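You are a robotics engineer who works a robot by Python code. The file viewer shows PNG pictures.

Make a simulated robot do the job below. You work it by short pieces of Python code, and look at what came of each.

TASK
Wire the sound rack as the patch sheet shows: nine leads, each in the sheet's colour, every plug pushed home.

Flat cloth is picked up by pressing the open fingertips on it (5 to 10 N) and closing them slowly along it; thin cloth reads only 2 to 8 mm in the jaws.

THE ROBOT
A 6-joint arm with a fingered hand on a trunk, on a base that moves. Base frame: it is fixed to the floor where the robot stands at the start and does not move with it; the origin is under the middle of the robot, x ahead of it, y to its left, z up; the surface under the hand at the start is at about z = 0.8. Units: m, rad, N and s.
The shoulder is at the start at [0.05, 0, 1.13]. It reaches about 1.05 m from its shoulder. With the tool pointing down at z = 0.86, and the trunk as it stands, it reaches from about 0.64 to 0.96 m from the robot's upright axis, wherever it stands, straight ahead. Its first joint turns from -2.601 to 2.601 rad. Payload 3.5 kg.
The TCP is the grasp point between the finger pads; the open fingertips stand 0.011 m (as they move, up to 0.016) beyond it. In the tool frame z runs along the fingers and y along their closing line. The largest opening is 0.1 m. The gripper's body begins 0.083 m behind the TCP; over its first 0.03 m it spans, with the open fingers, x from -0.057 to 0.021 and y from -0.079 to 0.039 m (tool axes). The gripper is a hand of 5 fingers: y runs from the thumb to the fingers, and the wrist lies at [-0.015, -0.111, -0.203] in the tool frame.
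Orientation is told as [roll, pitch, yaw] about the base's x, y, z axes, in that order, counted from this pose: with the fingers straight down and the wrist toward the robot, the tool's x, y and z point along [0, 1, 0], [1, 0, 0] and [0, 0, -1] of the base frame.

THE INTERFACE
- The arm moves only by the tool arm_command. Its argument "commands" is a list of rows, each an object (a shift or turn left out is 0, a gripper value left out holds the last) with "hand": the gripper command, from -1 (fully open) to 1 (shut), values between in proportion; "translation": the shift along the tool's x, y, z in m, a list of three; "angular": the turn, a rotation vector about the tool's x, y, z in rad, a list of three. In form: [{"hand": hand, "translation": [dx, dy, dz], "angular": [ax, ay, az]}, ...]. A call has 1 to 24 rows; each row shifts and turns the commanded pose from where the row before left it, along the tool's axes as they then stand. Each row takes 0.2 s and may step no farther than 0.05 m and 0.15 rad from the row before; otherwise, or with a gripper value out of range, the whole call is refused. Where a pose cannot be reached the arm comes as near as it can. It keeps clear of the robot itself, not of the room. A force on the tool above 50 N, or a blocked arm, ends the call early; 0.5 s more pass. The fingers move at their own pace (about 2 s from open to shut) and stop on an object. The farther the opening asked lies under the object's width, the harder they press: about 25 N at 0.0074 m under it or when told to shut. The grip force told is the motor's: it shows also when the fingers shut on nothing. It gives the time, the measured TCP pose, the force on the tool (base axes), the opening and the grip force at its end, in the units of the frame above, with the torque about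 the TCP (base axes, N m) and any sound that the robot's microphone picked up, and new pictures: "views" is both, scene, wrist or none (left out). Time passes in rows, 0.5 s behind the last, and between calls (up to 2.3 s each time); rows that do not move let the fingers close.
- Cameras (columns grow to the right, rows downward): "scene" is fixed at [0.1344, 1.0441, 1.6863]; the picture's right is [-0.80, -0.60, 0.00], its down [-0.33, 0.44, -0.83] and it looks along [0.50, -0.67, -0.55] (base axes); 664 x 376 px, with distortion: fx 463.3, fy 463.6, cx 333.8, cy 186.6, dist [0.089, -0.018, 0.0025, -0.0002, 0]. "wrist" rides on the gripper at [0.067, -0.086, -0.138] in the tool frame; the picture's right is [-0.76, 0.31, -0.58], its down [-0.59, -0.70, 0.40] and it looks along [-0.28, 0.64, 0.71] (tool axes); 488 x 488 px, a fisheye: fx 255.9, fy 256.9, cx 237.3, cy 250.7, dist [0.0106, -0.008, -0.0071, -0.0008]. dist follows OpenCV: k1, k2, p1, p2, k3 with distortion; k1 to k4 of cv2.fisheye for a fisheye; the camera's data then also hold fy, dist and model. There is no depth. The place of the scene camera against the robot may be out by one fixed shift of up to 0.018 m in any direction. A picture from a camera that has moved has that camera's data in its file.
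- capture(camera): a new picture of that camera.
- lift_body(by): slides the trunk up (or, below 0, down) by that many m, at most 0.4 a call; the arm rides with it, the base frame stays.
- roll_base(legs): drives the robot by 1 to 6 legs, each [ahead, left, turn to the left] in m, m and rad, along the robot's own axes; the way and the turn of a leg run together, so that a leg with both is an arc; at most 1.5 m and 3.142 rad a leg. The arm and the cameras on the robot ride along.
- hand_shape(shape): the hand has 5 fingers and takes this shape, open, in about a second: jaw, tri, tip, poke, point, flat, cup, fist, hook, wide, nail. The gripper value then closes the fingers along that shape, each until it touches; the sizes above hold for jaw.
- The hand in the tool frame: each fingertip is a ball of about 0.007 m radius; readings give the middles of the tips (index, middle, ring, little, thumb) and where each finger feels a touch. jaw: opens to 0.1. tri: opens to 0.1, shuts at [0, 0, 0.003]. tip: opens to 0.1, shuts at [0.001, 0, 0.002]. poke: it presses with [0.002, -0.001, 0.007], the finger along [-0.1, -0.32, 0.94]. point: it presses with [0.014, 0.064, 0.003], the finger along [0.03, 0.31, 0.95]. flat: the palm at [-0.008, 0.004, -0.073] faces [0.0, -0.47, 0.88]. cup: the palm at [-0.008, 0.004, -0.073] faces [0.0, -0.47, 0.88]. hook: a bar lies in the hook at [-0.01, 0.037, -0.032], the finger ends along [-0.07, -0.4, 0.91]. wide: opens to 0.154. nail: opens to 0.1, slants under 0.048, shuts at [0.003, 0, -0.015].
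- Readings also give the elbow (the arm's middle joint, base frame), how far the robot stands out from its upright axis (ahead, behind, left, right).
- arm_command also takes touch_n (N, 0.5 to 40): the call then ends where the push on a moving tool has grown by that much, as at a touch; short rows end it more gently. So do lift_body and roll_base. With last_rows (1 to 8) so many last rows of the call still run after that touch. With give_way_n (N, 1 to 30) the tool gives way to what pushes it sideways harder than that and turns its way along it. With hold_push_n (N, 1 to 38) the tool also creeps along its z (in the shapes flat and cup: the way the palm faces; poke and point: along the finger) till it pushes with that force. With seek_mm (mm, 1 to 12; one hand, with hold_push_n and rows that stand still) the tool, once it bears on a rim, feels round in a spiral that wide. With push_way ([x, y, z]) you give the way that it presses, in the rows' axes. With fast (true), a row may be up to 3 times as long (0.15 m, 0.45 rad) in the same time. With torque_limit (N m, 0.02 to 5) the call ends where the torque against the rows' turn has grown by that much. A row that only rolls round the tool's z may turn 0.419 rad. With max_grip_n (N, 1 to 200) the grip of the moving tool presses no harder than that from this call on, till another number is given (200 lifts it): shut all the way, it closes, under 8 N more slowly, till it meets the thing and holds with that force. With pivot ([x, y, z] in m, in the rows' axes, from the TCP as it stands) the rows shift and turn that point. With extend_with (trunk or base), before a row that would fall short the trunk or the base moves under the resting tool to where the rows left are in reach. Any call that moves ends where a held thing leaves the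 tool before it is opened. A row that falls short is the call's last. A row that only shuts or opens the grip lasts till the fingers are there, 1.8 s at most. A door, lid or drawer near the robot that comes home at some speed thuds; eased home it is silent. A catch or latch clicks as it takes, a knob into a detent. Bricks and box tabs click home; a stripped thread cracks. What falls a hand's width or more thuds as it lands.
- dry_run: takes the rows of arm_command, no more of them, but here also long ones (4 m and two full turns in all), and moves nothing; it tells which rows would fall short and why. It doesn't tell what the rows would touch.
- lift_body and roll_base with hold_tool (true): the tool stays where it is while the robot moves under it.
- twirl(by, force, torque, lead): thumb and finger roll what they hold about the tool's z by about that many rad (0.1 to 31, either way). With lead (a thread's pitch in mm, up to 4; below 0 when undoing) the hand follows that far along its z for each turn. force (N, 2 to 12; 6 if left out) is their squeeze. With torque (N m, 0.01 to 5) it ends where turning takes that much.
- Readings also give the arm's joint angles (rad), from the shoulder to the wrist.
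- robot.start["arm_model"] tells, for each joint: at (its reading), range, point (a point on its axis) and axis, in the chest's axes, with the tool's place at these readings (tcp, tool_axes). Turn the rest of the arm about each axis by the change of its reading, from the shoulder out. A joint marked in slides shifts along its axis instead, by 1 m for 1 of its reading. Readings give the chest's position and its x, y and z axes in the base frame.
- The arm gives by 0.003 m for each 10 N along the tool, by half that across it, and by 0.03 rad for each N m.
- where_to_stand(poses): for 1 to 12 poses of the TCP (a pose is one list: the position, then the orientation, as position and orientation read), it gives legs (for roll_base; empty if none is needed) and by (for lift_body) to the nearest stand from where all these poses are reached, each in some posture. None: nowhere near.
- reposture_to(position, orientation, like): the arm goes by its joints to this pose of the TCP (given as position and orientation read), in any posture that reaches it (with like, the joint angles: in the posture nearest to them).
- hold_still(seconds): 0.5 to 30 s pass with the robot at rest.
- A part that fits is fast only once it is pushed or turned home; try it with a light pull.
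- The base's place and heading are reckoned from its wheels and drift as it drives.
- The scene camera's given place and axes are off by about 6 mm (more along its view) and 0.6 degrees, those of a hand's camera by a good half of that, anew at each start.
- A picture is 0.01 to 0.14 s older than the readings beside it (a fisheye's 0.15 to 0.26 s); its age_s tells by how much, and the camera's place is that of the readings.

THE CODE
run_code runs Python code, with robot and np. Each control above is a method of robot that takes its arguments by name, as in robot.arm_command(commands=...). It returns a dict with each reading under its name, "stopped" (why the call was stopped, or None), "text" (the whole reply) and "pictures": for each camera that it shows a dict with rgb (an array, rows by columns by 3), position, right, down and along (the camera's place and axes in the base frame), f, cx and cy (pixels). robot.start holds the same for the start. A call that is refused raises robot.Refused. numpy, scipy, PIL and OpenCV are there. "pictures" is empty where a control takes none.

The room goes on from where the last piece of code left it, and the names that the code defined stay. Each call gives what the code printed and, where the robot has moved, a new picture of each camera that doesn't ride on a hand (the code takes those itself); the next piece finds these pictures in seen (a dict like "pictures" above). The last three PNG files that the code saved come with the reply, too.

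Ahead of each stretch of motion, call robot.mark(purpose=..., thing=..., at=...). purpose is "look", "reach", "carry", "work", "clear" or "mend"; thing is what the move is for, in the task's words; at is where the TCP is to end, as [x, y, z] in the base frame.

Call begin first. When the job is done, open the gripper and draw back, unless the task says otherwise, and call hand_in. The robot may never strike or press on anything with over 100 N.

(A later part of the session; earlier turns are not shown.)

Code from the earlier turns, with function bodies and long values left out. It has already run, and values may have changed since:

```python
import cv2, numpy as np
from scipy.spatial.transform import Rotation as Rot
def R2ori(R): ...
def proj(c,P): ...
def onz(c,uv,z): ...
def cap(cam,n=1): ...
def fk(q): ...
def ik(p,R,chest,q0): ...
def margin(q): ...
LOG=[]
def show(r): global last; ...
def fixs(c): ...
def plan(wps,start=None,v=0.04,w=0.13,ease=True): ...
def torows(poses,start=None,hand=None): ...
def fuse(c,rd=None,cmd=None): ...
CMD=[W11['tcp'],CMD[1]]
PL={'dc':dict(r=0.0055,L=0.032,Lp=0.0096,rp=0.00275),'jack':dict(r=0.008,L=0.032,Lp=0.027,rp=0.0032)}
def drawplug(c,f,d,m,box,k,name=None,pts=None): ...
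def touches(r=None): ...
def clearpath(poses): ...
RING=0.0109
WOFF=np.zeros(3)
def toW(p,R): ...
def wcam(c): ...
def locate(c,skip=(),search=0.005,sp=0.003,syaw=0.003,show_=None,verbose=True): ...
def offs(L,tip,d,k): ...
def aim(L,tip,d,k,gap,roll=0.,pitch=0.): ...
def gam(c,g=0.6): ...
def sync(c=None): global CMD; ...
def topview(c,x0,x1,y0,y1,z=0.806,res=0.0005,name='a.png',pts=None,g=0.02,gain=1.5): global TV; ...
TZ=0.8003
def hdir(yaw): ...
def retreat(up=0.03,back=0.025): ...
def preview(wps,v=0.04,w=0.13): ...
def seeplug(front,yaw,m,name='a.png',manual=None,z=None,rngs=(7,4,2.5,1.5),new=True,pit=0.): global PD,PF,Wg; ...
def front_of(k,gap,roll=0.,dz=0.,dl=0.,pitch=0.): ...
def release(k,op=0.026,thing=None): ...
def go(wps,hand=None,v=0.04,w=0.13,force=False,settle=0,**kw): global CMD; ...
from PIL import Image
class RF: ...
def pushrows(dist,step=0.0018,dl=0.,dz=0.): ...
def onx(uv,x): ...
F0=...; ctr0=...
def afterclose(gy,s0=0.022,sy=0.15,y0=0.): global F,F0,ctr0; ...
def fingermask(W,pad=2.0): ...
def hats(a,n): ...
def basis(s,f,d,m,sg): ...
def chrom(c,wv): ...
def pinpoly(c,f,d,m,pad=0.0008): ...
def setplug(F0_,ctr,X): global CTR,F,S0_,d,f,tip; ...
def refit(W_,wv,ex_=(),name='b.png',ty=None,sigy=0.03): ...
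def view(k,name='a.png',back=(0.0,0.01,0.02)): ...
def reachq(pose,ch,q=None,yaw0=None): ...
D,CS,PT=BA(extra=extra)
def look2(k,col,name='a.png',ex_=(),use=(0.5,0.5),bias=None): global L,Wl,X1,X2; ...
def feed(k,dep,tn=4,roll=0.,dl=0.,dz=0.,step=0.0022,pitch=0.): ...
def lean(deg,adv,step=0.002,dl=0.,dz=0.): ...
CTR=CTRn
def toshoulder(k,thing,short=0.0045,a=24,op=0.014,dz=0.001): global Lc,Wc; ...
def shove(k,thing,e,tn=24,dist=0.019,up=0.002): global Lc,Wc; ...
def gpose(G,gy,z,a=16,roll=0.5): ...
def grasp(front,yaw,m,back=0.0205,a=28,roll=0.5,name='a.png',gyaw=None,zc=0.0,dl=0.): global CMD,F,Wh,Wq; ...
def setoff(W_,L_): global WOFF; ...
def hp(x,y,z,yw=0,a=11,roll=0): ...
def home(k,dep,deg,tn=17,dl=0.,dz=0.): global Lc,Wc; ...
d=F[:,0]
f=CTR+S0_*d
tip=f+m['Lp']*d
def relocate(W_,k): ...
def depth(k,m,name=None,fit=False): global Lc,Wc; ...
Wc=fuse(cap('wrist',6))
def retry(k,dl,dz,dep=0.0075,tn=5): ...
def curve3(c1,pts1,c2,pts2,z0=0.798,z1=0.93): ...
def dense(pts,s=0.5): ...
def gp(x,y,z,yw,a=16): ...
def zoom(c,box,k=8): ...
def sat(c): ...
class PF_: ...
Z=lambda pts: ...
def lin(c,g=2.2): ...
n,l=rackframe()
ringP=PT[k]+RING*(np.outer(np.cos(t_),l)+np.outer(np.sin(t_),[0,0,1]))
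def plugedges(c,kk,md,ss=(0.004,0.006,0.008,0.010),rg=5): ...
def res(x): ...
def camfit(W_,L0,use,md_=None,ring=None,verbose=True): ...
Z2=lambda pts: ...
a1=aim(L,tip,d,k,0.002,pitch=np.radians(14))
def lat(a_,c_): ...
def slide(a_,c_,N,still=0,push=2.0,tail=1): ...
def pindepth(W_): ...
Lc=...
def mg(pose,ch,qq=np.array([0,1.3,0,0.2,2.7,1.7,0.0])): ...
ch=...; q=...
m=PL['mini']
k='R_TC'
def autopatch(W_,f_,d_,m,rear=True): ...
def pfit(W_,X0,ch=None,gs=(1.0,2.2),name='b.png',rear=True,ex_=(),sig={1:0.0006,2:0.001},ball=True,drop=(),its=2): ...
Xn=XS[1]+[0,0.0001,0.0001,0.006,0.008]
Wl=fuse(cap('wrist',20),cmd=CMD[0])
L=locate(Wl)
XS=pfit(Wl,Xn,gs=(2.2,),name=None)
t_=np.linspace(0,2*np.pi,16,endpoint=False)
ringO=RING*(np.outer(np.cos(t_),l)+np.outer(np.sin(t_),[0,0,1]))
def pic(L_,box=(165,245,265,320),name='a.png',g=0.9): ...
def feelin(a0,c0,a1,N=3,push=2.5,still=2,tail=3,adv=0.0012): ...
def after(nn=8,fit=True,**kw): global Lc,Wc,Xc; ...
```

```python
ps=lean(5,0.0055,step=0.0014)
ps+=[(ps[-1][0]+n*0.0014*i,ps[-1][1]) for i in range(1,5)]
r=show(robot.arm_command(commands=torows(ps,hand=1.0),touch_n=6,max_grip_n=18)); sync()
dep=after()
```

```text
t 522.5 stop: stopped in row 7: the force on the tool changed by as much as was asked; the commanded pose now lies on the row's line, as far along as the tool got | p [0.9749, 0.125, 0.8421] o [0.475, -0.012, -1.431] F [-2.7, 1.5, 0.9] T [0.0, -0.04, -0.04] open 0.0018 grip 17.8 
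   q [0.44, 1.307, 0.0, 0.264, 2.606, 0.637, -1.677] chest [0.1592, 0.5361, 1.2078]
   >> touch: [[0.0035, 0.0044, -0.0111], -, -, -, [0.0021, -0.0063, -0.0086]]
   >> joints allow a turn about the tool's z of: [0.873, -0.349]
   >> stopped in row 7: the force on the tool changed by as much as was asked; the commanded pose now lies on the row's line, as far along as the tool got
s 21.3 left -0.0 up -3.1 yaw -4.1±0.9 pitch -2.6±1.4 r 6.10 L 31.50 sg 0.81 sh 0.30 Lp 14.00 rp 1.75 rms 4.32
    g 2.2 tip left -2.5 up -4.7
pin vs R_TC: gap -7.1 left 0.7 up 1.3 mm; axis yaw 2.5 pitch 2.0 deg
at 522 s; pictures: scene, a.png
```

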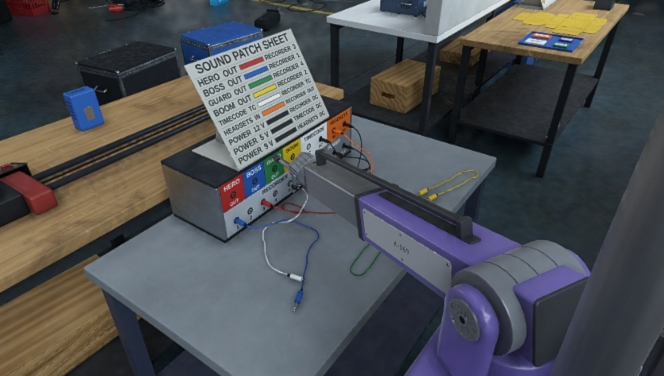

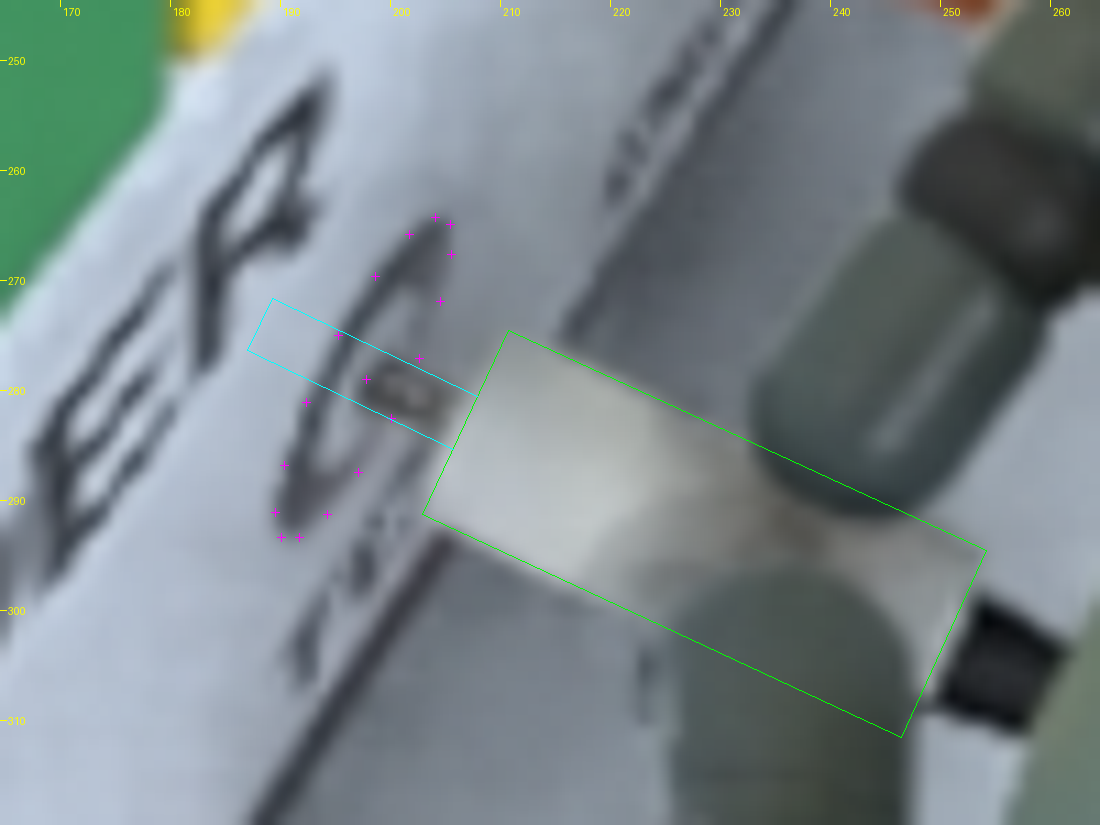

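```python
e=toshoulder(k,'first plug of the white lead',short=0.0066,a=26)
```

```text
t 524.2 stop: None | p [0.9747, 0.1249, 0.8418] o [0.475, -0.01, -1.431] F [-0.2, 0.7, -0.5] T [-0.02, -0.05, 0.0] open 0.0155 grip 0.1 
   q [0.44, 1.307, 0.0, 0.264, 2.608, 0.637, -1.677] chest [0.1595, 0.536, 1.2078]
   >> joints allow a turn about the tool's z of: [0.873, -0.349]
t 525.4 stop: None | p [0.96, 0.1273, 0.8378] o [0.456, -0.006, -1.551] F [0.3, 0.3, 0.1] T [0.01, 0.0, 0.0] open 0.0144 grip 0.1 
   q [0.419, 1.304, 0.0, 0.258, 2.508, 0.723, -1.508] chest [0.1595, 0.536, 1.2078]
   >> mean force: [0.6, -0.11, -0.2]
   >> joints allow a turn about the tool's z of: [0.873, -0.524]
locate ['GUARD', 'BOOM', 'T_TC', 'R4'] shift mm [-0.3  0.   0.5] rot deg [ 0.12 -0.01  0.36] max res px 0.18
pinch: back 44.0 left 0.6 up 1.2
at 525 s; pictures: scene, a.png
```

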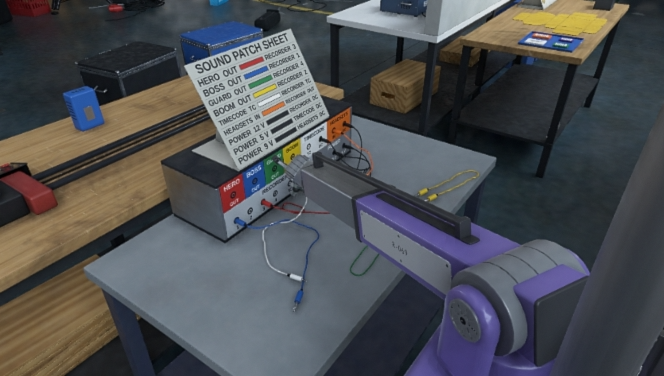

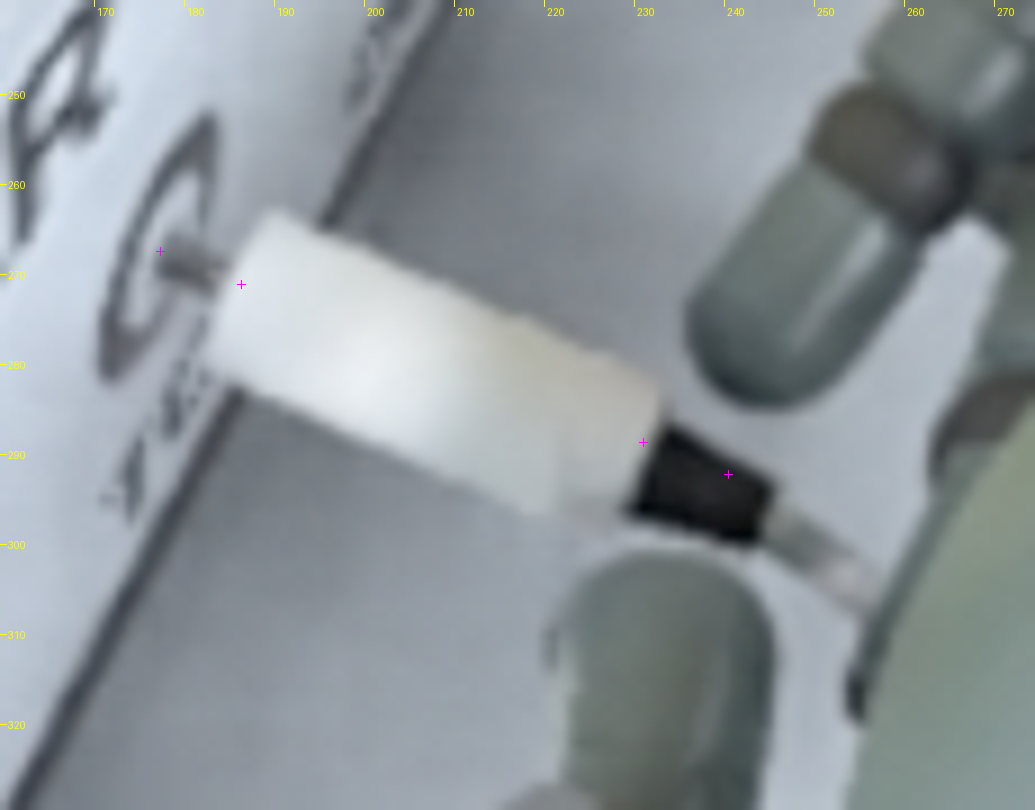

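```python
ok=shove(k,'first plug of the white lead',e,tn=24,dist=0.019,up=0.0012); print(ok)
S1=fixs(cap('scene',10))
topview(S1,0.58,1.02,0.1,0.62,res=0.0005,name='b.png',g=0.04)
```

```text
t 529.1 stop: stopped in row 12: the force on the tool changed by as much as was asked; the commanded pose now lies on the row's line, as far along as the tool got | p [0.9693, 0.1248, 0.8366] o [0.459, -0.001, -1.562] F [-8.5, -0.2, 0.3] T [0.02, -0.09, -0.08] open 0.0001 grip 20.1 
   q [0.417, 1.306, 0.0, 0.269, 2.508, 0.733, -1.499] chest [0.1589, 0.536, 1.2079]
   >> touch: [[0.006, 0.0022, -0.0134], -, -, -, [0.0023, -0.005, -0.0132]]
   >> joints allow a turn about the tool's z of: [0.698, -0.524]
   >> heard: snap
   >> stopped in row 12: the force on the tool changed by as much as was asked; the commanded pose now lies on the row's line, as far along as the tool got
locate ['GUARD', 'BOOM', 'T_TC', 'R4'] shift mm [-0.8 -0.3  0.6] rot deg [ 0.1 -0.1 -0.1] max res px 0.25
True
at 529 s; pictures: scene, a.png, b.png
```

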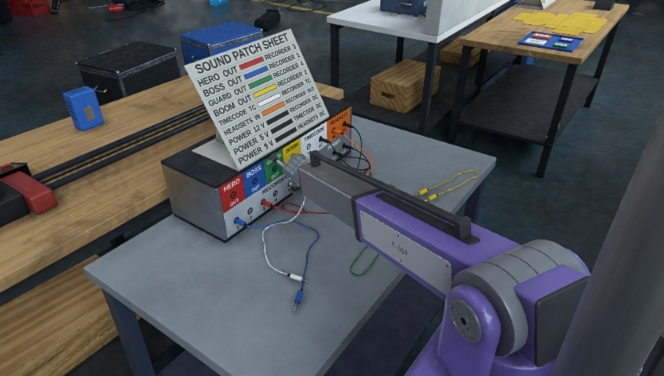

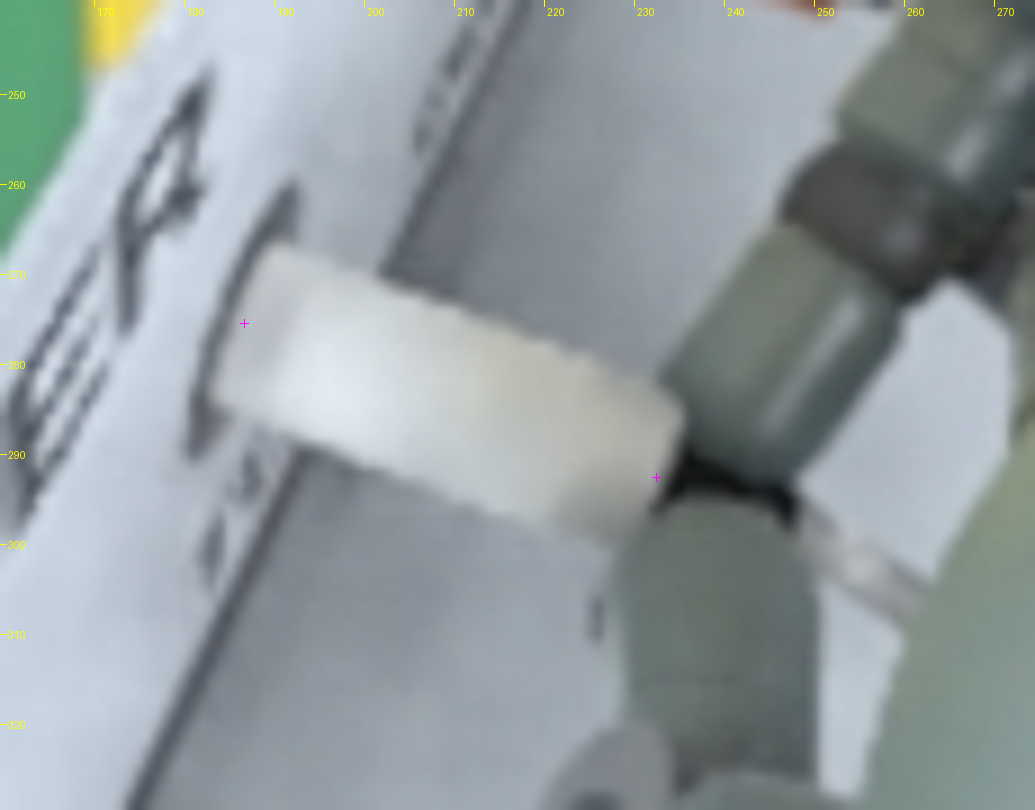

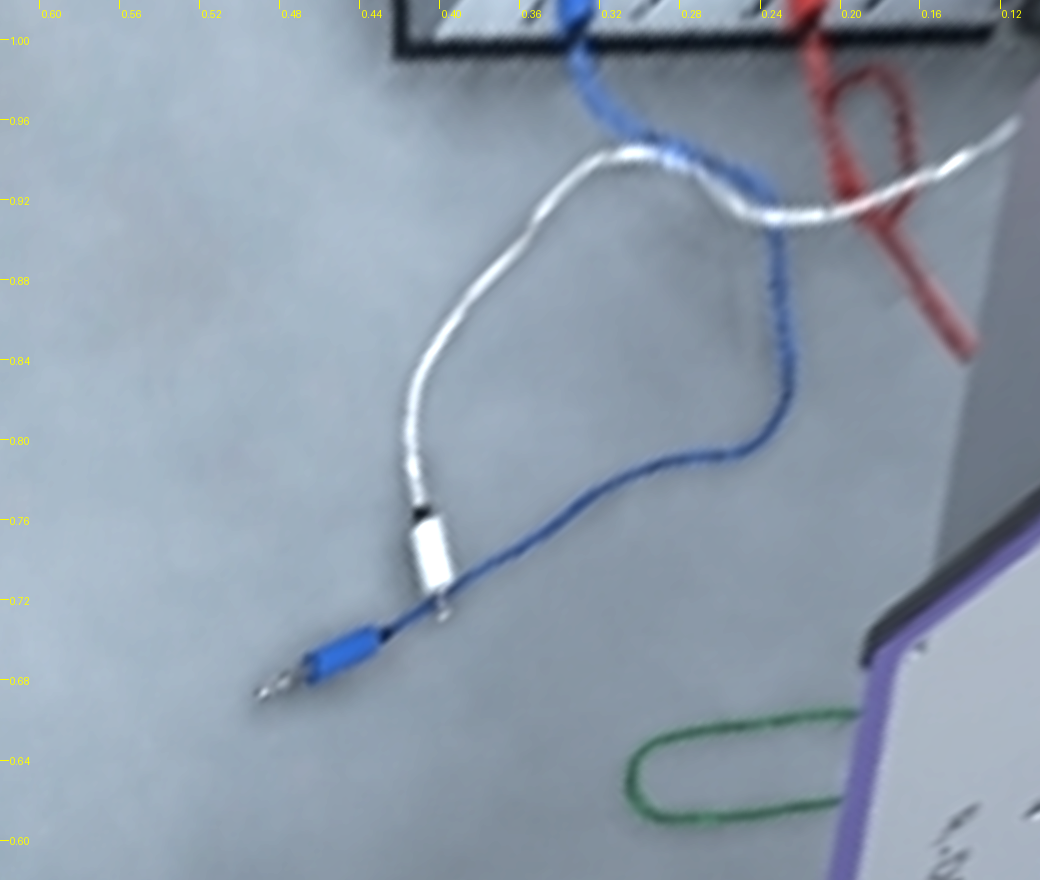

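```python
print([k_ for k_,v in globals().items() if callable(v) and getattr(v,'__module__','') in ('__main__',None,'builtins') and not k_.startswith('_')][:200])
for r_ in LOG:
    if 'repost' in r_['text'].lower() or 'posture' in r_['text'].lower(): print(r_['time'],r_['text'][:300])
qs=np.array([r_['joint angles'] for r_ in LOG]); ts=[r_['time'] for r_ in LOG]
for i in range(1,len(qs)):
    if qs[i,5]*qs[i-1,5]<0: print(ts[i-1],qs[i-1],LOG[i-1]['position'],ts[i],qs[i],LOG[i]['position'],LOG[i]['text'][-400:])
```

```text
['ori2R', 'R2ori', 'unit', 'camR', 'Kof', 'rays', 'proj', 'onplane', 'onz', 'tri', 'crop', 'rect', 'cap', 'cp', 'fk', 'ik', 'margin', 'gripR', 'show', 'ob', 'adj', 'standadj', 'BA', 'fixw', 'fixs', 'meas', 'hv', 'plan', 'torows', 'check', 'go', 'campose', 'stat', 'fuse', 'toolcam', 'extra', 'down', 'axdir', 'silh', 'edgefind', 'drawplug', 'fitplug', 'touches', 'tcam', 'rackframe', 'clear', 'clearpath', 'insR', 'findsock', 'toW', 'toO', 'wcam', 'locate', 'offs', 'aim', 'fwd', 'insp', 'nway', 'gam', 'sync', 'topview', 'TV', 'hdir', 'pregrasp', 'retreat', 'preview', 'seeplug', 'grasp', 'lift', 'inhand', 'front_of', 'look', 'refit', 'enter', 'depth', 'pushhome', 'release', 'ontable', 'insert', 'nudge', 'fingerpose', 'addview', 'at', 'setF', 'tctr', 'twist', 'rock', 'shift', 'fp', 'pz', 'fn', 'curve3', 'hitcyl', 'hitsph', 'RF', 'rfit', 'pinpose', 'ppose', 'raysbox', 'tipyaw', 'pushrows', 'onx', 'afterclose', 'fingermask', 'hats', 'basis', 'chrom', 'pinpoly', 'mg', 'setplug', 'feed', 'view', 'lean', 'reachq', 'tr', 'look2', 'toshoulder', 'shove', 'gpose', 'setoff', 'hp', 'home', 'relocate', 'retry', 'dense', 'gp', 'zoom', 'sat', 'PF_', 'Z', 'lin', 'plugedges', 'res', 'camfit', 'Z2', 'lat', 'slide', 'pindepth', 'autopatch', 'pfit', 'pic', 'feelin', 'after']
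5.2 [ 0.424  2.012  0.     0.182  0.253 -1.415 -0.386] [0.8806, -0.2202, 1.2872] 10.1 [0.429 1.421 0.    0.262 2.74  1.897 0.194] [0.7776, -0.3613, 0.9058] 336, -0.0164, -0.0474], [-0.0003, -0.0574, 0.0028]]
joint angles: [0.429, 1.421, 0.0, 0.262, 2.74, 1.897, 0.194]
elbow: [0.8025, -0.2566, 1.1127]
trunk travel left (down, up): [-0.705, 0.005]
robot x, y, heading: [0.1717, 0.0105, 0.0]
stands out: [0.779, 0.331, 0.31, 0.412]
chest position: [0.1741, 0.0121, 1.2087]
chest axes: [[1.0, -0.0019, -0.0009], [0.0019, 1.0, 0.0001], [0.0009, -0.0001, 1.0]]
at 529 s; pictures: none, as the robot has not moved
```

```python
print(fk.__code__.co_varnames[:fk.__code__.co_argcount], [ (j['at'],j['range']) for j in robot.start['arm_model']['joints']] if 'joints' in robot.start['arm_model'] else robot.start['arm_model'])
ch=np.array(last['chest position']); q=np.array(last['joint angles']); print(fk(q,ch))
```

```text
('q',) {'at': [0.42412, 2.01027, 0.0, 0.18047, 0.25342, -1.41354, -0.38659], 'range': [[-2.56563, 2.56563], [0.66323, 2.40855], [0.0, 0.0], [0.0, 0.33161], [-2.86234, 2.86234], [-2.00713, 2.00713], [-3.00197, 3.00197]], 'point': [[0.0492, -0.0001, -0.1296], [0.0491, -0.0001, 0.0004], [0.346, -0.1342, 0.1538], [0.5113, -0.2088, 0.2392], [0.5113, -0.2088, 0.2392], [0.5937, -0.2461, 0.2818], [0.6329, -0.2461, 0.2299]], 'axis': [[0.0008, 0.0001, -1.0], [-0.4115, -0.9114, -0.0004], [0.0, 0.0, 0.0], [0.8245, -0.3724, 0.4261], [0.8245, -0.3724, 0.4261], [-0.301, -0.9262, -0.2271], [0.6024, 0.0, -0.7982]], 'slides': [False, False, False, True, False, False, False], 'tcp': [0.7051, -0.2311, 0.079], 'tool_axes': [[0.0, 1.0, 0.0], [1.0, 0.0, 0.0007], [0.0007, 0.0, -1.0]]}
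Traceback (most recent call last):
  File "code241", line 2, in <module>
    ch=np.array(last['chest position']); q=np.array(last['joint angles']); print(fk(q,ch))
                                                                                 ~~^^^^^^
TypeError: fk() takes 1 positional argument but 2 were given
at 529 s; pictures: none, as the robot has not moved
```

```python
print(fk(q), np.array(last['position'])-ch)
def FK(q,ch=None):
    ch=np.array(last['chest position']) if ch is None else ch; o=fk(np.array(q,float)); Rz=Rot.from_euler('z',last['robot x, y, heading'][2]).as_matrix(); return ch+Rz@o[0],Rz@o[1]
print(FK(q)[0],last['position'])
def flipsim(qa,qb,ch=None,N=21,verbose=True):
    P=[FK(qa+(qb-qa)*t,ch) for t in np.linspace(0,1,N)]; cl=clearpath([toW(*p) for p in P]); pp=np.array([p[0] for p in P])
    ln=pp[0]+np.outer(np.linspace(0,1,50),pp[-1]-pp[0]); dev=max(np.linalg.norm(ln-p,axis=1).min() for p in pp)
    if verbose: print('tcp max x %.3f min z %.3f max z %.3f dev %.3f len %.2f'%(pp[:,0].max(),pp[:,2].min(),pp[:,2].max(),dev,np.linalg.norm(np.diff(pp,axis=0),axis=1).sum()),{k_:float(v) for k_,v in cl.items()})
    return pp
w2=np.array([0.724,0.402,0.8064]); y2=np.radians(-171); G2=w2-0.0215*hdir(y2)
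Pg=gpose(G2,y2,0.8081,a=20,roll=0)
qg=ik(*Pg,ch,np.array([0.2,1.3,0,0.2,0.3,-1.7,-1.9])); print('grasp',qg,margin(qg))
for A,B in ((gp(0.84,0.18,0.93,0,26),gp(0.74,0.40,0.90,189,20)),(gp(0.80,0.20,0.95,0,30),gp(0.72,0.40,0.92,189,20)),(gp(0.80,0.20,0.95,0,30),gp(0.70,0.40,0.92,160,20))):
    qa=ik(*A,ch,q); qb=ik(*B,ch,qg); print(qa,qb,margin(qa).min(),margin(qb).min()); pp=flipsim(qa,qb)
print(pp.round(3))
```

```text
(array([ 0.8161, -0.4021, -0.3702]), array([[ 0.896 ,  0.0212,  0.4435],
       [ 0.0198, -0.9998,  0.0077],
       [ 0.4436,  0.0019, -0.8962]])) [ 0.8104 -0.4112 -0.3713]
[0.9697 0.1233 0.8377] [0.9693, 0.1248, 0.8366]
grasp [ 0.3539  1.2436  0.      0.2334  0.4208 -1.8353 -1.9717] [2.2117 0.5804 0.0982 2.4415 0.1718 1.0303]
[ 0.4394  1.3749  0.      0.1201  2.5493  0.797  -1.5557] [ 0.364   1.3693  0.      0.2064  0.4327 -1.9538 -1.9263] 0.12010100048024519 0.05331268569004588
tcp max x 1.000 min z 0.880 max z 1.019 dev 0.233 len 0.66 {'wrist': 0.127, 'base': 0.115, 'cam': 0.146, 'fore': 0.185, 'palm': 0.044, 'kn': 0.014}
[ 0.4456  1.3783  0.      0.064   2.5527  0.7408 -1.5218] [ 0.3748  1.3931  0.      0.1843  0.4308 -1.9799 -1.9258] 0.0639720450030542 0.027228159319134138
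tcp max x 0.963 min z 0.899 max z 1.039 dev 0.231 len 0.64 {'wrist': 0.154, 'base': 0.15, 'cam': 0.195, 'fore': 0.21, 'palm': 0.084, 'kn': 0.055}
[ 0.4456  1.3783  0.      0.064   2.5527  0.7408 -1.5218] [ 0.4778  1.3762  0.      0.1271  0.6119 -1.7656 -1.5753] 0.0639720450030542 0.12708218403257843
tcp max x 0.932 min z 0.906 max z 1.041 dev 0.199 len 0.58 {'wrist': 0.229, 'base': 0.194, 'cam': 0.211, 'fore': 0.282, 'palm': 0.117, 'kn': 0.083}
[[0.799 0.186 0.936]
 [0.821 0.176 0.956]
 [0.842 0.172 0.976]
 [0.862 0.175 0.994]
 [0.881 0.183 1.011]
 [0.897 0.196 1.024]
 [0.911 0.213 1.034]
 [0.922 0.234 1.04 ]
 [0.929 0.257 1.041]
 [0.932 0.282 1.038]
 [0.93  0.306 1.03 ]
 [0.924 0.33  1.019]
 [0.913 0.351 1.005]
 [0.897 0.37  0.989]
 [0.877 0.385 0.971]
 [0.853 0.396 0.954]
 [0.826 0.402 0.938]
 [0.795 0.404 0.924]
 [0.763 0.403 0.914]
 [0.729 0.397 0.907]
 [0.696 0.388 0.906]]
at 529 s; pictures: none, as the robot has not moved
```

```python
release(k,op=0.022,thing='first plug of the white lead')
A=gp(0.785,0.21,0.95,0,30); B=gp(0.725,0.40,0.915,172,20)
qa=ik(*A,ch,q); qb=ik(*B,ch,qg); print(qa,qb,margin(qa).min(),margin(qb).min()); pp=flipsim(qa,qb)
wps=[retreat(0.022,0.010),gp(0.90,0.15,0.915,0,27),A]; preview(wps)
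robot.mark(purpose='reach',thing='second plug of the white lead',at=[0.745,0.405,0.83])
go(wps)
try:
    r=show(robot.reposture_to(position=[float(x) for x in B[0]],orientation=[float(x) for x in R2ori(B[1])],like=[float(x) for x in qb]))
except robot.Refused as e_: print('refused',e_)
W1=sync(fuse(cap('wrist',3)))
Image.fromarray(np.clip(gam(W1,0.7)['rgb'],0,255).astype(np.uint8)).resize((976,976),Image.LANCZOS).save('a.png')
```

```text
t 530.3 stop: None | p [0.9698, 0.1263, 0.8365] o [0.456, 0.0, -1.548] F [0.3, 0.1, 0.5] T [-0.03, -0.02, 0.0] open 0.0233 grip 0.0 
   q [0.417, 1.307, 0.0, 0.267, 2.519, 0.726, -1.517] chest [0.1595, 0.536, 1.2078]
   >> joints allow a turn about the tool's z of: [0.698, -0.524]
[ 0.4404  1.3719  0.      0.0465  2.5451  0.7383 -1.5102] [ 0.4259  1.3811  0.      0.1692  0.551  -1.8549 -1.7054] 0.04648913422447887 0.15223377988685516
tcp max x 0.946 min z 0.899 max z 1.037 dev 0.218 len 0.59 {'wrist': 0.177, 'base': 0.167, 'cam': 0.21, 'fore': 0.233, 'palm': 0.096, 'kn': 0.064}
rows 7 margins [2.1217 0.6591 0.0459 0.314  1.2351 1.4549] jump 0.04 q [ 0.4409  1.3718  0.      0.0459  2.5455  0.738  -1.5108] {'wrist': 0.124, 'base': 0.101, 'cam': 0.058, 'fore': 0.18, 'palm': 0.077, 'kn': 0.098}
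t 532.3 stop: None | p [0.788, 0.2049, 0.9377] o [0.523, -0.006, -1.581] F [0.9, -0.1, 0.0] T [-0.04, -0.01, -0.02] open 0.0234 grip 0.1 
   q [0.422, 1.374, 0.0, 0.045, 2.531, 0.745, -1.496] chest [0.159, 0.5362, 1.2078]
   >> joints allow a turn about the tool's z of: [1.047, -0.524]
refused it found no way there; nothing moved
at 532 s; pictures: scene, a.png
```

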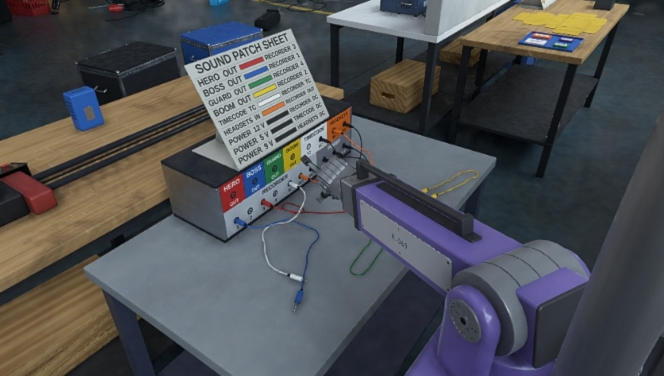

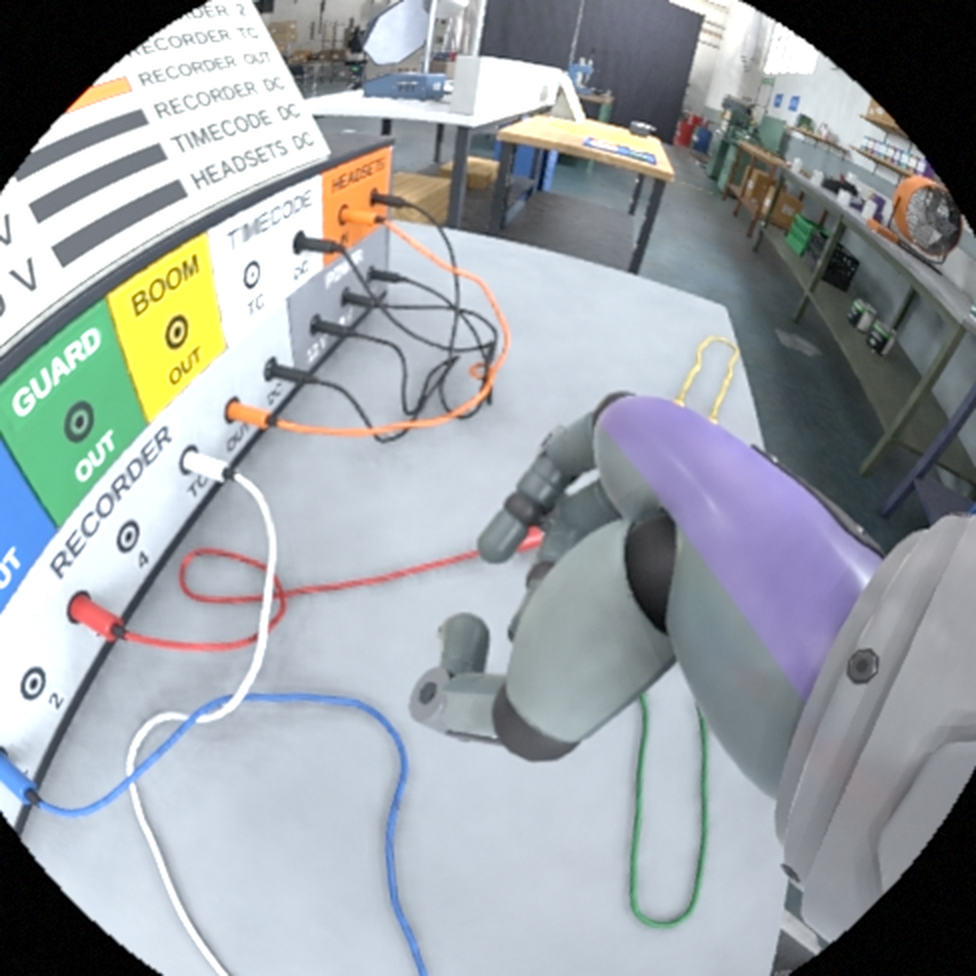

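```python
qa=np.array(last['joint angles']); ch=np.array(last['chest position'])
for x_,y_,z_,yw_,a_ in ((0.74,0.40,0.93,150,20),(0.74,0.40,0.95,130,20),(0.76,0.38,0.95,120,22),(0.76,0.38,0.95,100,22),(0.76,0.36,0.95,80,22),(0.75,0.38,0.93,140,10),(0.75,0.38,0.93,170,5)):
    B=gp(x_,y_,z_,yw_,a_); qb=ik(*B,ch,np.array([0.45,1.38,0,0.13,0.5,-1.5,-1.0])); print((x_,y_,z_,yw_,a_),qb.round(2),margin(qb).min().round(2),end=' '); pp=flipsim(qa,qb)
```

```text
(0.74, 0.4, 0.93, 150, 20) [ 0.47  1.4   0.    0.14  0.67 -1.68 -1.42] 0.14 tcp max x 0.935 min z 0.916 max z 1.047 dev 0.201 len 0.54 {'wrist': 0.217, 'base': 0.188, 'cam': 0.218, 'fore': 0.27, 'palm': 0.113, 'kn': 0.078}
(0.74, 0.4, 0.95, 130, 20) [ 0.51  1.42  0.    0.1   0.72 -1.49 -1.17] 0.1 tcp max x 0.914 min z 0.936 max z 1.058 dev 0.186 len 0.50 {'wrist': 0.268, 'base': 0.22, 'cam': 0.223, 'fore': 0.32, 'palm': 0.142, 'kn': 0.106}
(0.76, 0.38, 0.95, 120, 22) [ 0.53  1.42  0.    0.1   0.75 -1.42 -1.04] 0.1 tcp max x 0.915 min z 0.936 max z 1.057 dev 0.181 len 0.48 {'wrist': 0.268, 'base': 0.219, 'cam': 0.223, 'fore': 0.318, 'palm': 0.139, 'kn': 0.102}
(0.76, 0.38, 0.95, 100, 22) [ 0.53  1.4   0.    0.06  0.73 -1.17 -0.78] 0.06 tcp max x 0.891 min z 0.936 max z 1.054 dev 0.161 len 0.43 {'wrist': 0.287, 'base': 0.243, 'cam': 0.223, 'fore': 0.345, 'palm': 0.164, 'kn': 0.127}
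(0.76, 0.36, 0.95, 80, 22) [ 0.53  1.39  0.    0.02  0.64 -0.94 -0.48] 0.02 tcp max x 0.871 min z 0.936 max z 1.052 dev 0.145 len 0.39 {'wrist': 0.287, 'base': 0.259, 'cam': 0.223, 'fore': 0.345, 'palm': 0.185, 'kn': 0.152}
(0.75, 0.38, 0.93, 140, 10) [ 0.5   1.41  0.    0.11  0.67 -1.46 -1.41] 0.11 tcp max x 0.917 min z 0.915 max z 1.047 dev 0.181 len 0.49 {'wrist': 0.256, 'base': 0.212, 'cam': 0.223, 'fore': 0.308, 'palm': 0.133, 'kn': 0.096}
(0.75, 0.38, 0.93, 170, 5) [ 0.46  1.42  0.    0.15  0.6  -1.69 -1.83] 0.15 tcp max x 0.939 min z 0.916 max z 1.049 dev 0.202 len 0.53 {'wrist': 0.214, 'base': 0.185, 'cam': 0.214, 'fore': 0.266, 'palm': 0.111, 'kn': 0.08}
at 532 s; pictures: none, as the robot has not moved
```

```python
done=False
for x_,y_,z_,yw_,a_ in ((0.74,0.40,0.94,135,14),(0.74,0.40,0.95,130,20),(0.76,0.38,0.95,100,22),(0.76,0.36,0.95,80,22)):
    B=gp(x_,y_,z_,yw_,a_); qb=ik(*B,ch,np.array([0.45,1.38,0,0.13,0.5,-1.5,-1.0]))
    try:
        r=show(robot.reposture_to(position=[float(x) for x in B[0]],orientation=[float(x) for x in R2ori(B[1])],like=[float(x) for x in qb])); done=True; print('went to',x_,y_,z_,yw_,a_); break
    except robot.Refused as e_: print('refused',yw_,e_)
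W1=sync(fuse(cap('wrist',3)))
Image.fromarray(np.clip(gam(W1,0.7)['rgb'],0,255).astype(np.uint8)).resize((976,976),Image.LANCZOS).save('a.png')
```

```text
t 535.8 stop: None | p [0.7392, 0.3947, 0.9248] o [0.24, -0.002, 0.777] F [0.3, 0.2, -1.1] T [-0.04, 0.02, 0.01] open 0.0229 grip 0.2 
   q [0.476, 1.414, 0.0, 0.087, 0.691, -1.45, -1.285] chest [0.1591, 0.5363, 1.2078]
went to 0.74 0.4 0.94 135 14
at 536 s; pictures: scene, a.png
```

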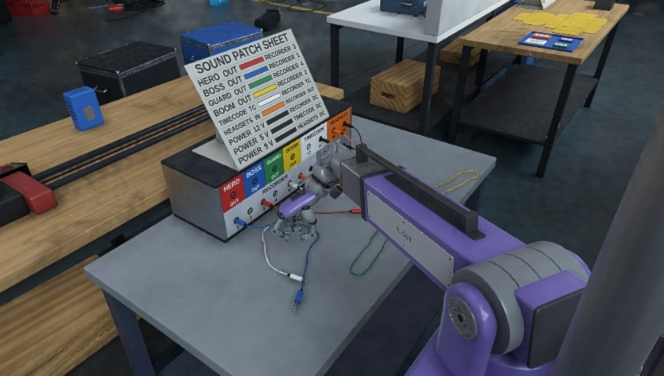

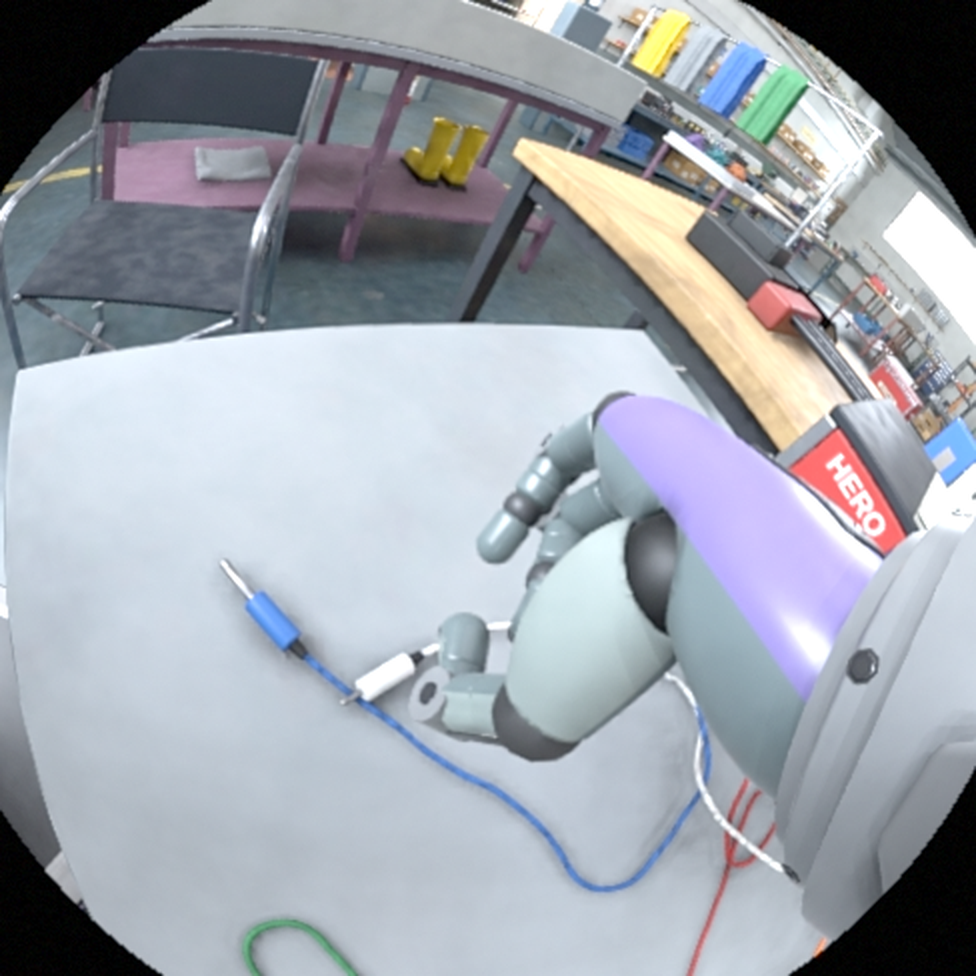

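```python
m=PL['mini']; k='T_TC'; Wg=W1
c=wcam(W1); f0=onz(c,(180,345.5),TZ+0.0061)[0]; r0=onz(c,(204,331),TZ+0.0061)[0]; y2=np.arctan2(*(f0-r0)[[1,0]]); print(f0,np.degrees(y2))
front,yaw=seeplug(f0,y2,m,rngs=(3,2,1.5),new=False,name='b.png')
yaw=yaw%(2*np.pi); aW=19; gy=yaw-np.radians(3)
Pg=gpose(front-0.0215*hdir(yaw),gy,0.8081,a=aW,roll=0); Ppre=(Pg[0]+[0,0,0.026]-0.006*hdir(gy),Pg[1])
wps=[gp(0.75,0.404,0.87,np.degrees(gy)-12,18),Ppre]; preview(wps)
go(wps,v=0.03,settle=2)
front,yaw=seeplug(front,yaw,m,rngs=(4,2.5,1.5)); yaw=yaw%(2*np.pi)
```

```text
[0.7253 0.3984 0.8064] -167.66251019058393
fit: front 14.2 mm ahead, off left/up -0.1 0.0 mm, yaw 0.3 pitch -0.0 deg, rms 0.05 px
front [0.726  0.3986 0.8064] yaw -167.4 box 131 301
rows 9 margins [2.079  0.6195 0.0986 2.1766 0.1454 1.0299] jump 0.09 q [ 0.3521  1.2827  0.      0.2304  0.4261 -1.8617 -1.972 ] {'wrist': 0.099, 'base': 0.125, 'cam': 0.232, 'fore': 0.157, 'palm': 0.15, 'kn': 0.168}
t 536.6 stop: None | p [0.7406, 0.3968, 0.9147] o [0.26, -0.002, 0.891] F [0.2, -0.2, -0.4] T [0.0, -0.01, 0.02] open 0.0229 grip 0.1 
   q [0.468, 1.4, 0.0, 0.108, 0.684, -1.52, -1.365] chest [0.1591, 0.5363, 1.2078]
   >> out of reach, approached as far as the arm can: row 2 (row 2: the arm would meet the robot's body; short by 0.006 m and 0.07 rad)
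   >> joints allow a turn about the tool's z of: [3.142, 0.0]
   off by [-0.0099 -0.0015  0.0953]
fit: front 13.1 mm ahead, off left/up -0.9 0.0 mm, yaw 0.1 pitch 0.0 deg, rms 0.21 px
front [0.7277 0.3999 0.8064] yaw -167.3 box 135 300
at 537 s; pictures: scene, b.png, a.png
```

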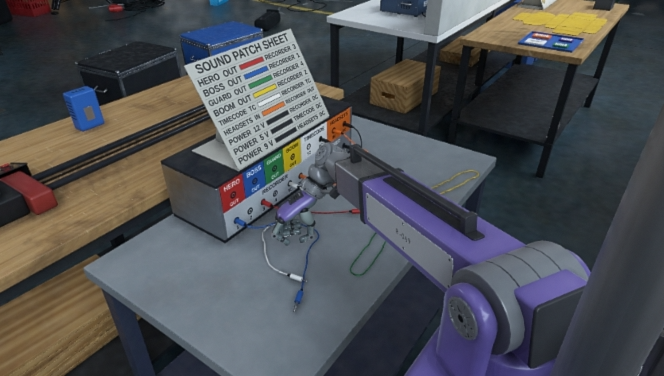

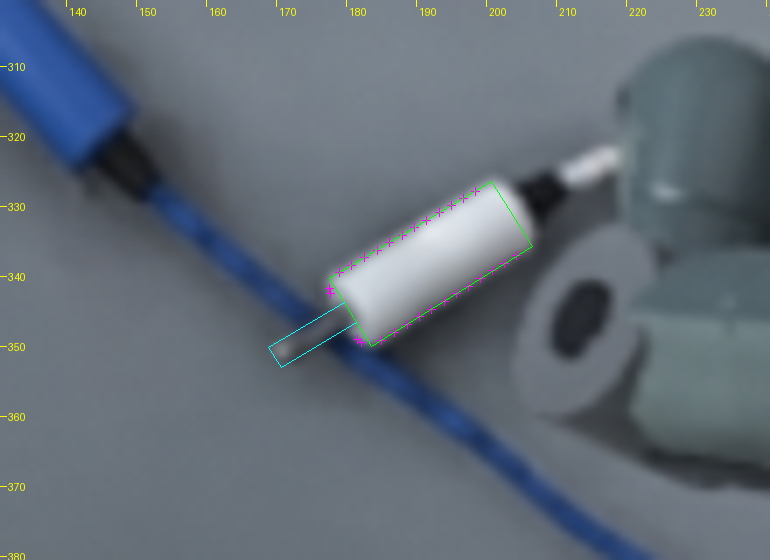

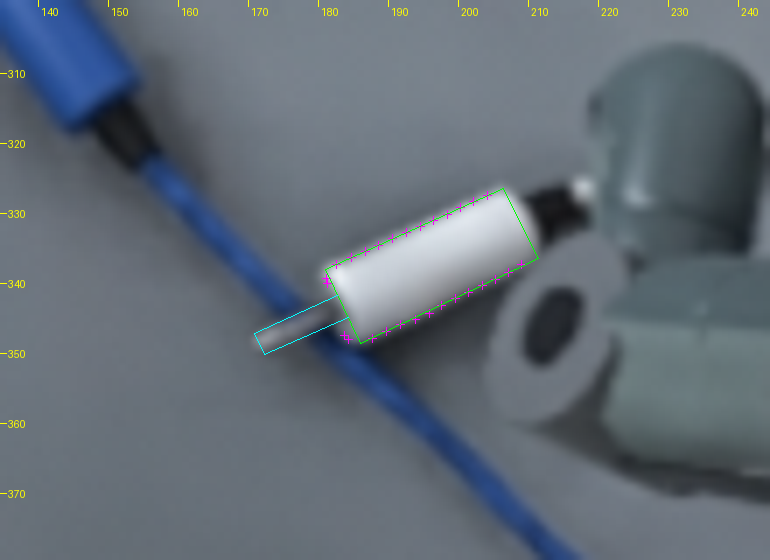

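```python
def dry(wps,verbose=False,start=None):
    r=robot.dry_run(commands=torows(wps,start=start)); t=r['text']
    if verbose: print(t)
    return t
sync()
print(dry([gp(0.75,0.404,0.88,145,0),gp(0.75,0.404,0.86,190,0),gp(0.75,0.404,0.81,190,10),gp(0.75,0.404,0.81,190,19)]))
```

```text
every row is in reach
fingertips at the last pose, as now bent (base frame): [[0.746, 0.416, 0.809], [0.768, 0.388, 0.822], [0.785, 0.386, 0.826], [0.796, 0.389, 0.831], [0.753, 0.378, 0.81]]
at 537 s; pictures: scene
```

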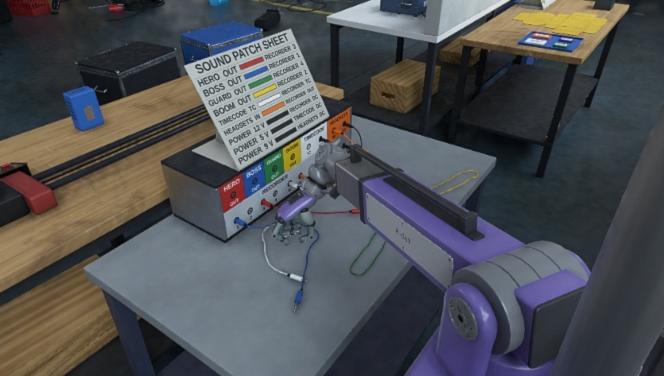

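```python
import time
t0=time.time(); MAP={}
for yw_ in (100,115,130,145,160,175,185,193,205):
    lo,hi=0,32
    for it in range(4):
        a_=(lo+hi)/2
        t=dry([gp(0.75,0.404,0.88,140,0),gp(0.75,0.404,0.82,yw_,0),gp(0.75,0.404,0.82,yw_,a_)])
        if t.startswith('every'): lo=a_
        else: hi=a_; why=t[:90]
    q_=ik(*gp(0.75,0.404,0.82,yw_,lo),ch,np.array([0.45,1.38,0,0.13,0.5,-1.5,-1.5])); MAP[yw_]=(lo,q_); print(yw_,'max tilt',lo,'q',q_[4:].round(2),why if hi<32 else '')
print(time.time()-t0,last['time'])
```

```text
100 max tilt 30.0 q [ 0.9  -1.08 -0.94] 
115 max tilt 30.0 q [ 0.85 -1.28 -1.08] 
130 max tilt 30.0 q [ 0.79 -1.46 -1.22] 
145 max tilt 26.0 q [ 0.7  -1.57 -1.4 ] would fall short: row 3 (row 3: the arm would meet the robot's body; short by 0.002 m and 
160 max tilt 22.0 q [ 0.62 -1.66 -1.6 ] would fall short: row 3 (row 3: the arm would meet the robot's body; short by 0.001 m and 
175 max tilt 22.0 q [ 0.52 -1.78 -1.77] would fall short: row 3 (row 3: the arm would meet the robot's body; short by 0.001 m and 
185 max tilt 24.0 q [ 0.44 -1.87 -1.87] would fall short: row 3 (row 3: the arm would meet the robot's body; short by 0.001 m and 
193 max tilt 28.0 q [ 0.35 -1.96 -1.93] would fall short: row 3 (row 3: the arm would meet the robot's body; short by 0.001 m and 
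205 max tilt 30.0 q [ 0.22 -2.03 -2.08] 
5.722355127334595 536.6
at 537 s; pictures: scene
```

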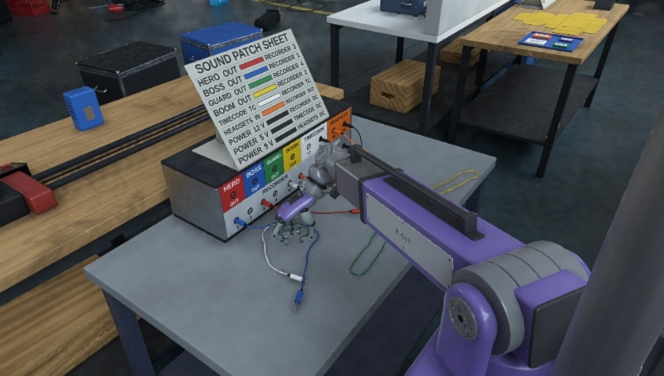

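```python
def ok_path(wps,v=0.04,w=0.13):
    poses=plan(wps,v=v,w=w)
    if len(poses)>24: poses=[poses[int(round(i))] for i in np.linspace(0,len(poses)-1,24)]
    t=dry(poses); 
    if not t.startswith('every'): print('DRY:',t[:400])
    return t.startswith('every')
aW=19; gy=yaw-np.radians(2)
Pg=gpose(front-0.0215*hdir(yaw),gy,0.8081,a=aW,roll=0); Ppre=(Pg[0]+[0,0,0.026]-0.006*hdir(gy),Pg[1])
wps=[gp(0.747,0.404,0.885,155,9),gp(0.752,0.405,0.85,np.degrees(gy)-8,15),Ppre]; preview(wps)
if ok_path(wps):
    go(wps,v=0.03,settle=2)
    front,yaw=seeplug(front,yaw,m,rngs=(4,2.5,1.5)); yaw=yaw%(2*np.pi)
```

```text
rows 9 margins [2.0909 0.6204 0.0992 2.1855 0.1394 1.0181] jump 0.12 q [ 0.3458  1.2836  0.      0.2324  0.4189 -1.8677 -1.9839] {'wrist': 0.096, 'base': 0.122, 'cam': 0.229, 'fore': 0.153, 'palm': 0.148, 'kn': 0.17}
t 538.8 stop: None | p [0.7513, 0.3991, 0.8205] o [0.336, 0.003, 1.751] F [0.2, 0.9, 0.5] T [-0.01, -0.02, 0.02] open 0.0229 grip 0.1 
   q [0.333, 1.286, 0.0, 0.23, 0.417, -1.868, -1.979] chest [0.1594, 0.5364, 1.2078]
   >> mean force: [0.17, -0.1, -0.38]
   >> joints allow a turn about the tool's z of: [4.014, -0.175]
fit: front 15.7 mm ahead, off left/up 0.5 0.0 mm, yaw 0.5 pitch 0.0 deg, rms 0.17 px
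front [0.7271 0.3991 0.8064] yaw -166.7 box 148 258
at 539 s; pictures: scene, a.png
```

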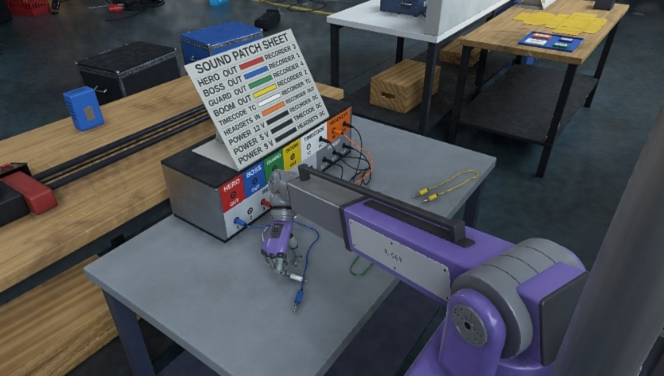

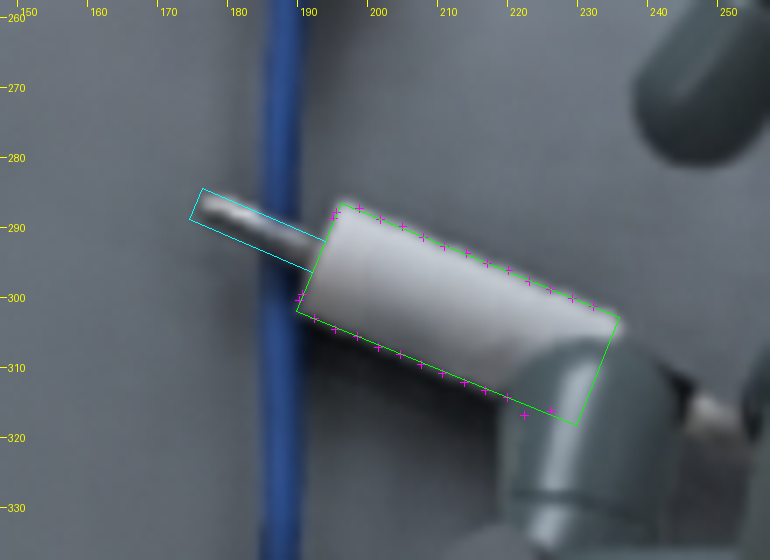

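```python
gy=yaw
ok=grasp(front,yaw,m,back=0.0215,a=aW,roll=0,gyaw=gy); print(ok,touches(),last['fingertips'])
if ok: afterclose(gy,s0=0.0215,y0=0.0)
```

```text
t 540.6 stop: None | p [0.7448, 0.3967, 0.795] o [0.338, 0.003, 1.795] F [-0.8, 0.4, 3.0] T [0.05, -0.01, 0.0] open 0.0233 grip 0.1 
   q [0.33, 1.25, 0.0, 0.236, 0.389, -1.852, -2.032] chest [0.1591, 0.5366, 1.2079]
   >> touch: [[-0.003, 0.0173, -0.0073], -, -, -, -]
   >> joints allow a turn about the tool's z of: [4.189, -0.349]
t 543.4 stop: None | p [0.7445, 0.3963, 0.7929] o [0.338, 0.005, 1.795] F [1.0, 0.6, 3.5] T [0.0, 0.0, -0.03] open 0.0055 grip 4.7 
   q [0.332, 1.248, 0.0, 0.236, 0.387, -1.85, -2.033] chest [0.1592, 0.5364, 1.2079]
   >> mean force: [0.03, 0.03, 2.22]
   >> touch: [[0.0036, 0.0053, -0.0142], -, -, -, [0.0023, -0.0073, -0.0143]]
   >> joints allow a turn about the tool's z of: [4.189, -0.349]
True [[0.0036, 0.0053, -0.0142], None, None, None, [0.0023, -0.0073, -0.0143]] [[0.0053, 0.0099, -0.0151], [-0.0098, -0.0159, -0.0448], [-0.0228, -0.0191, -0.0523], [-0.0322, -0.0166, -0.0598], [0.0024, -0.0115, -0.0147]]
pinch height over axis mm [3.1 1.8]
fit: front 20.1 mm ahead, off left/up 0.6 0.1 mm, yaw -0.8 pitch 0.0 deg, rms 0.18 px
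ctr0 [ 0.003  -0.0008 -0.0126] yaw in hand -0.8, tip line 6.8
at 543 s; pictures: scene, a.png
```

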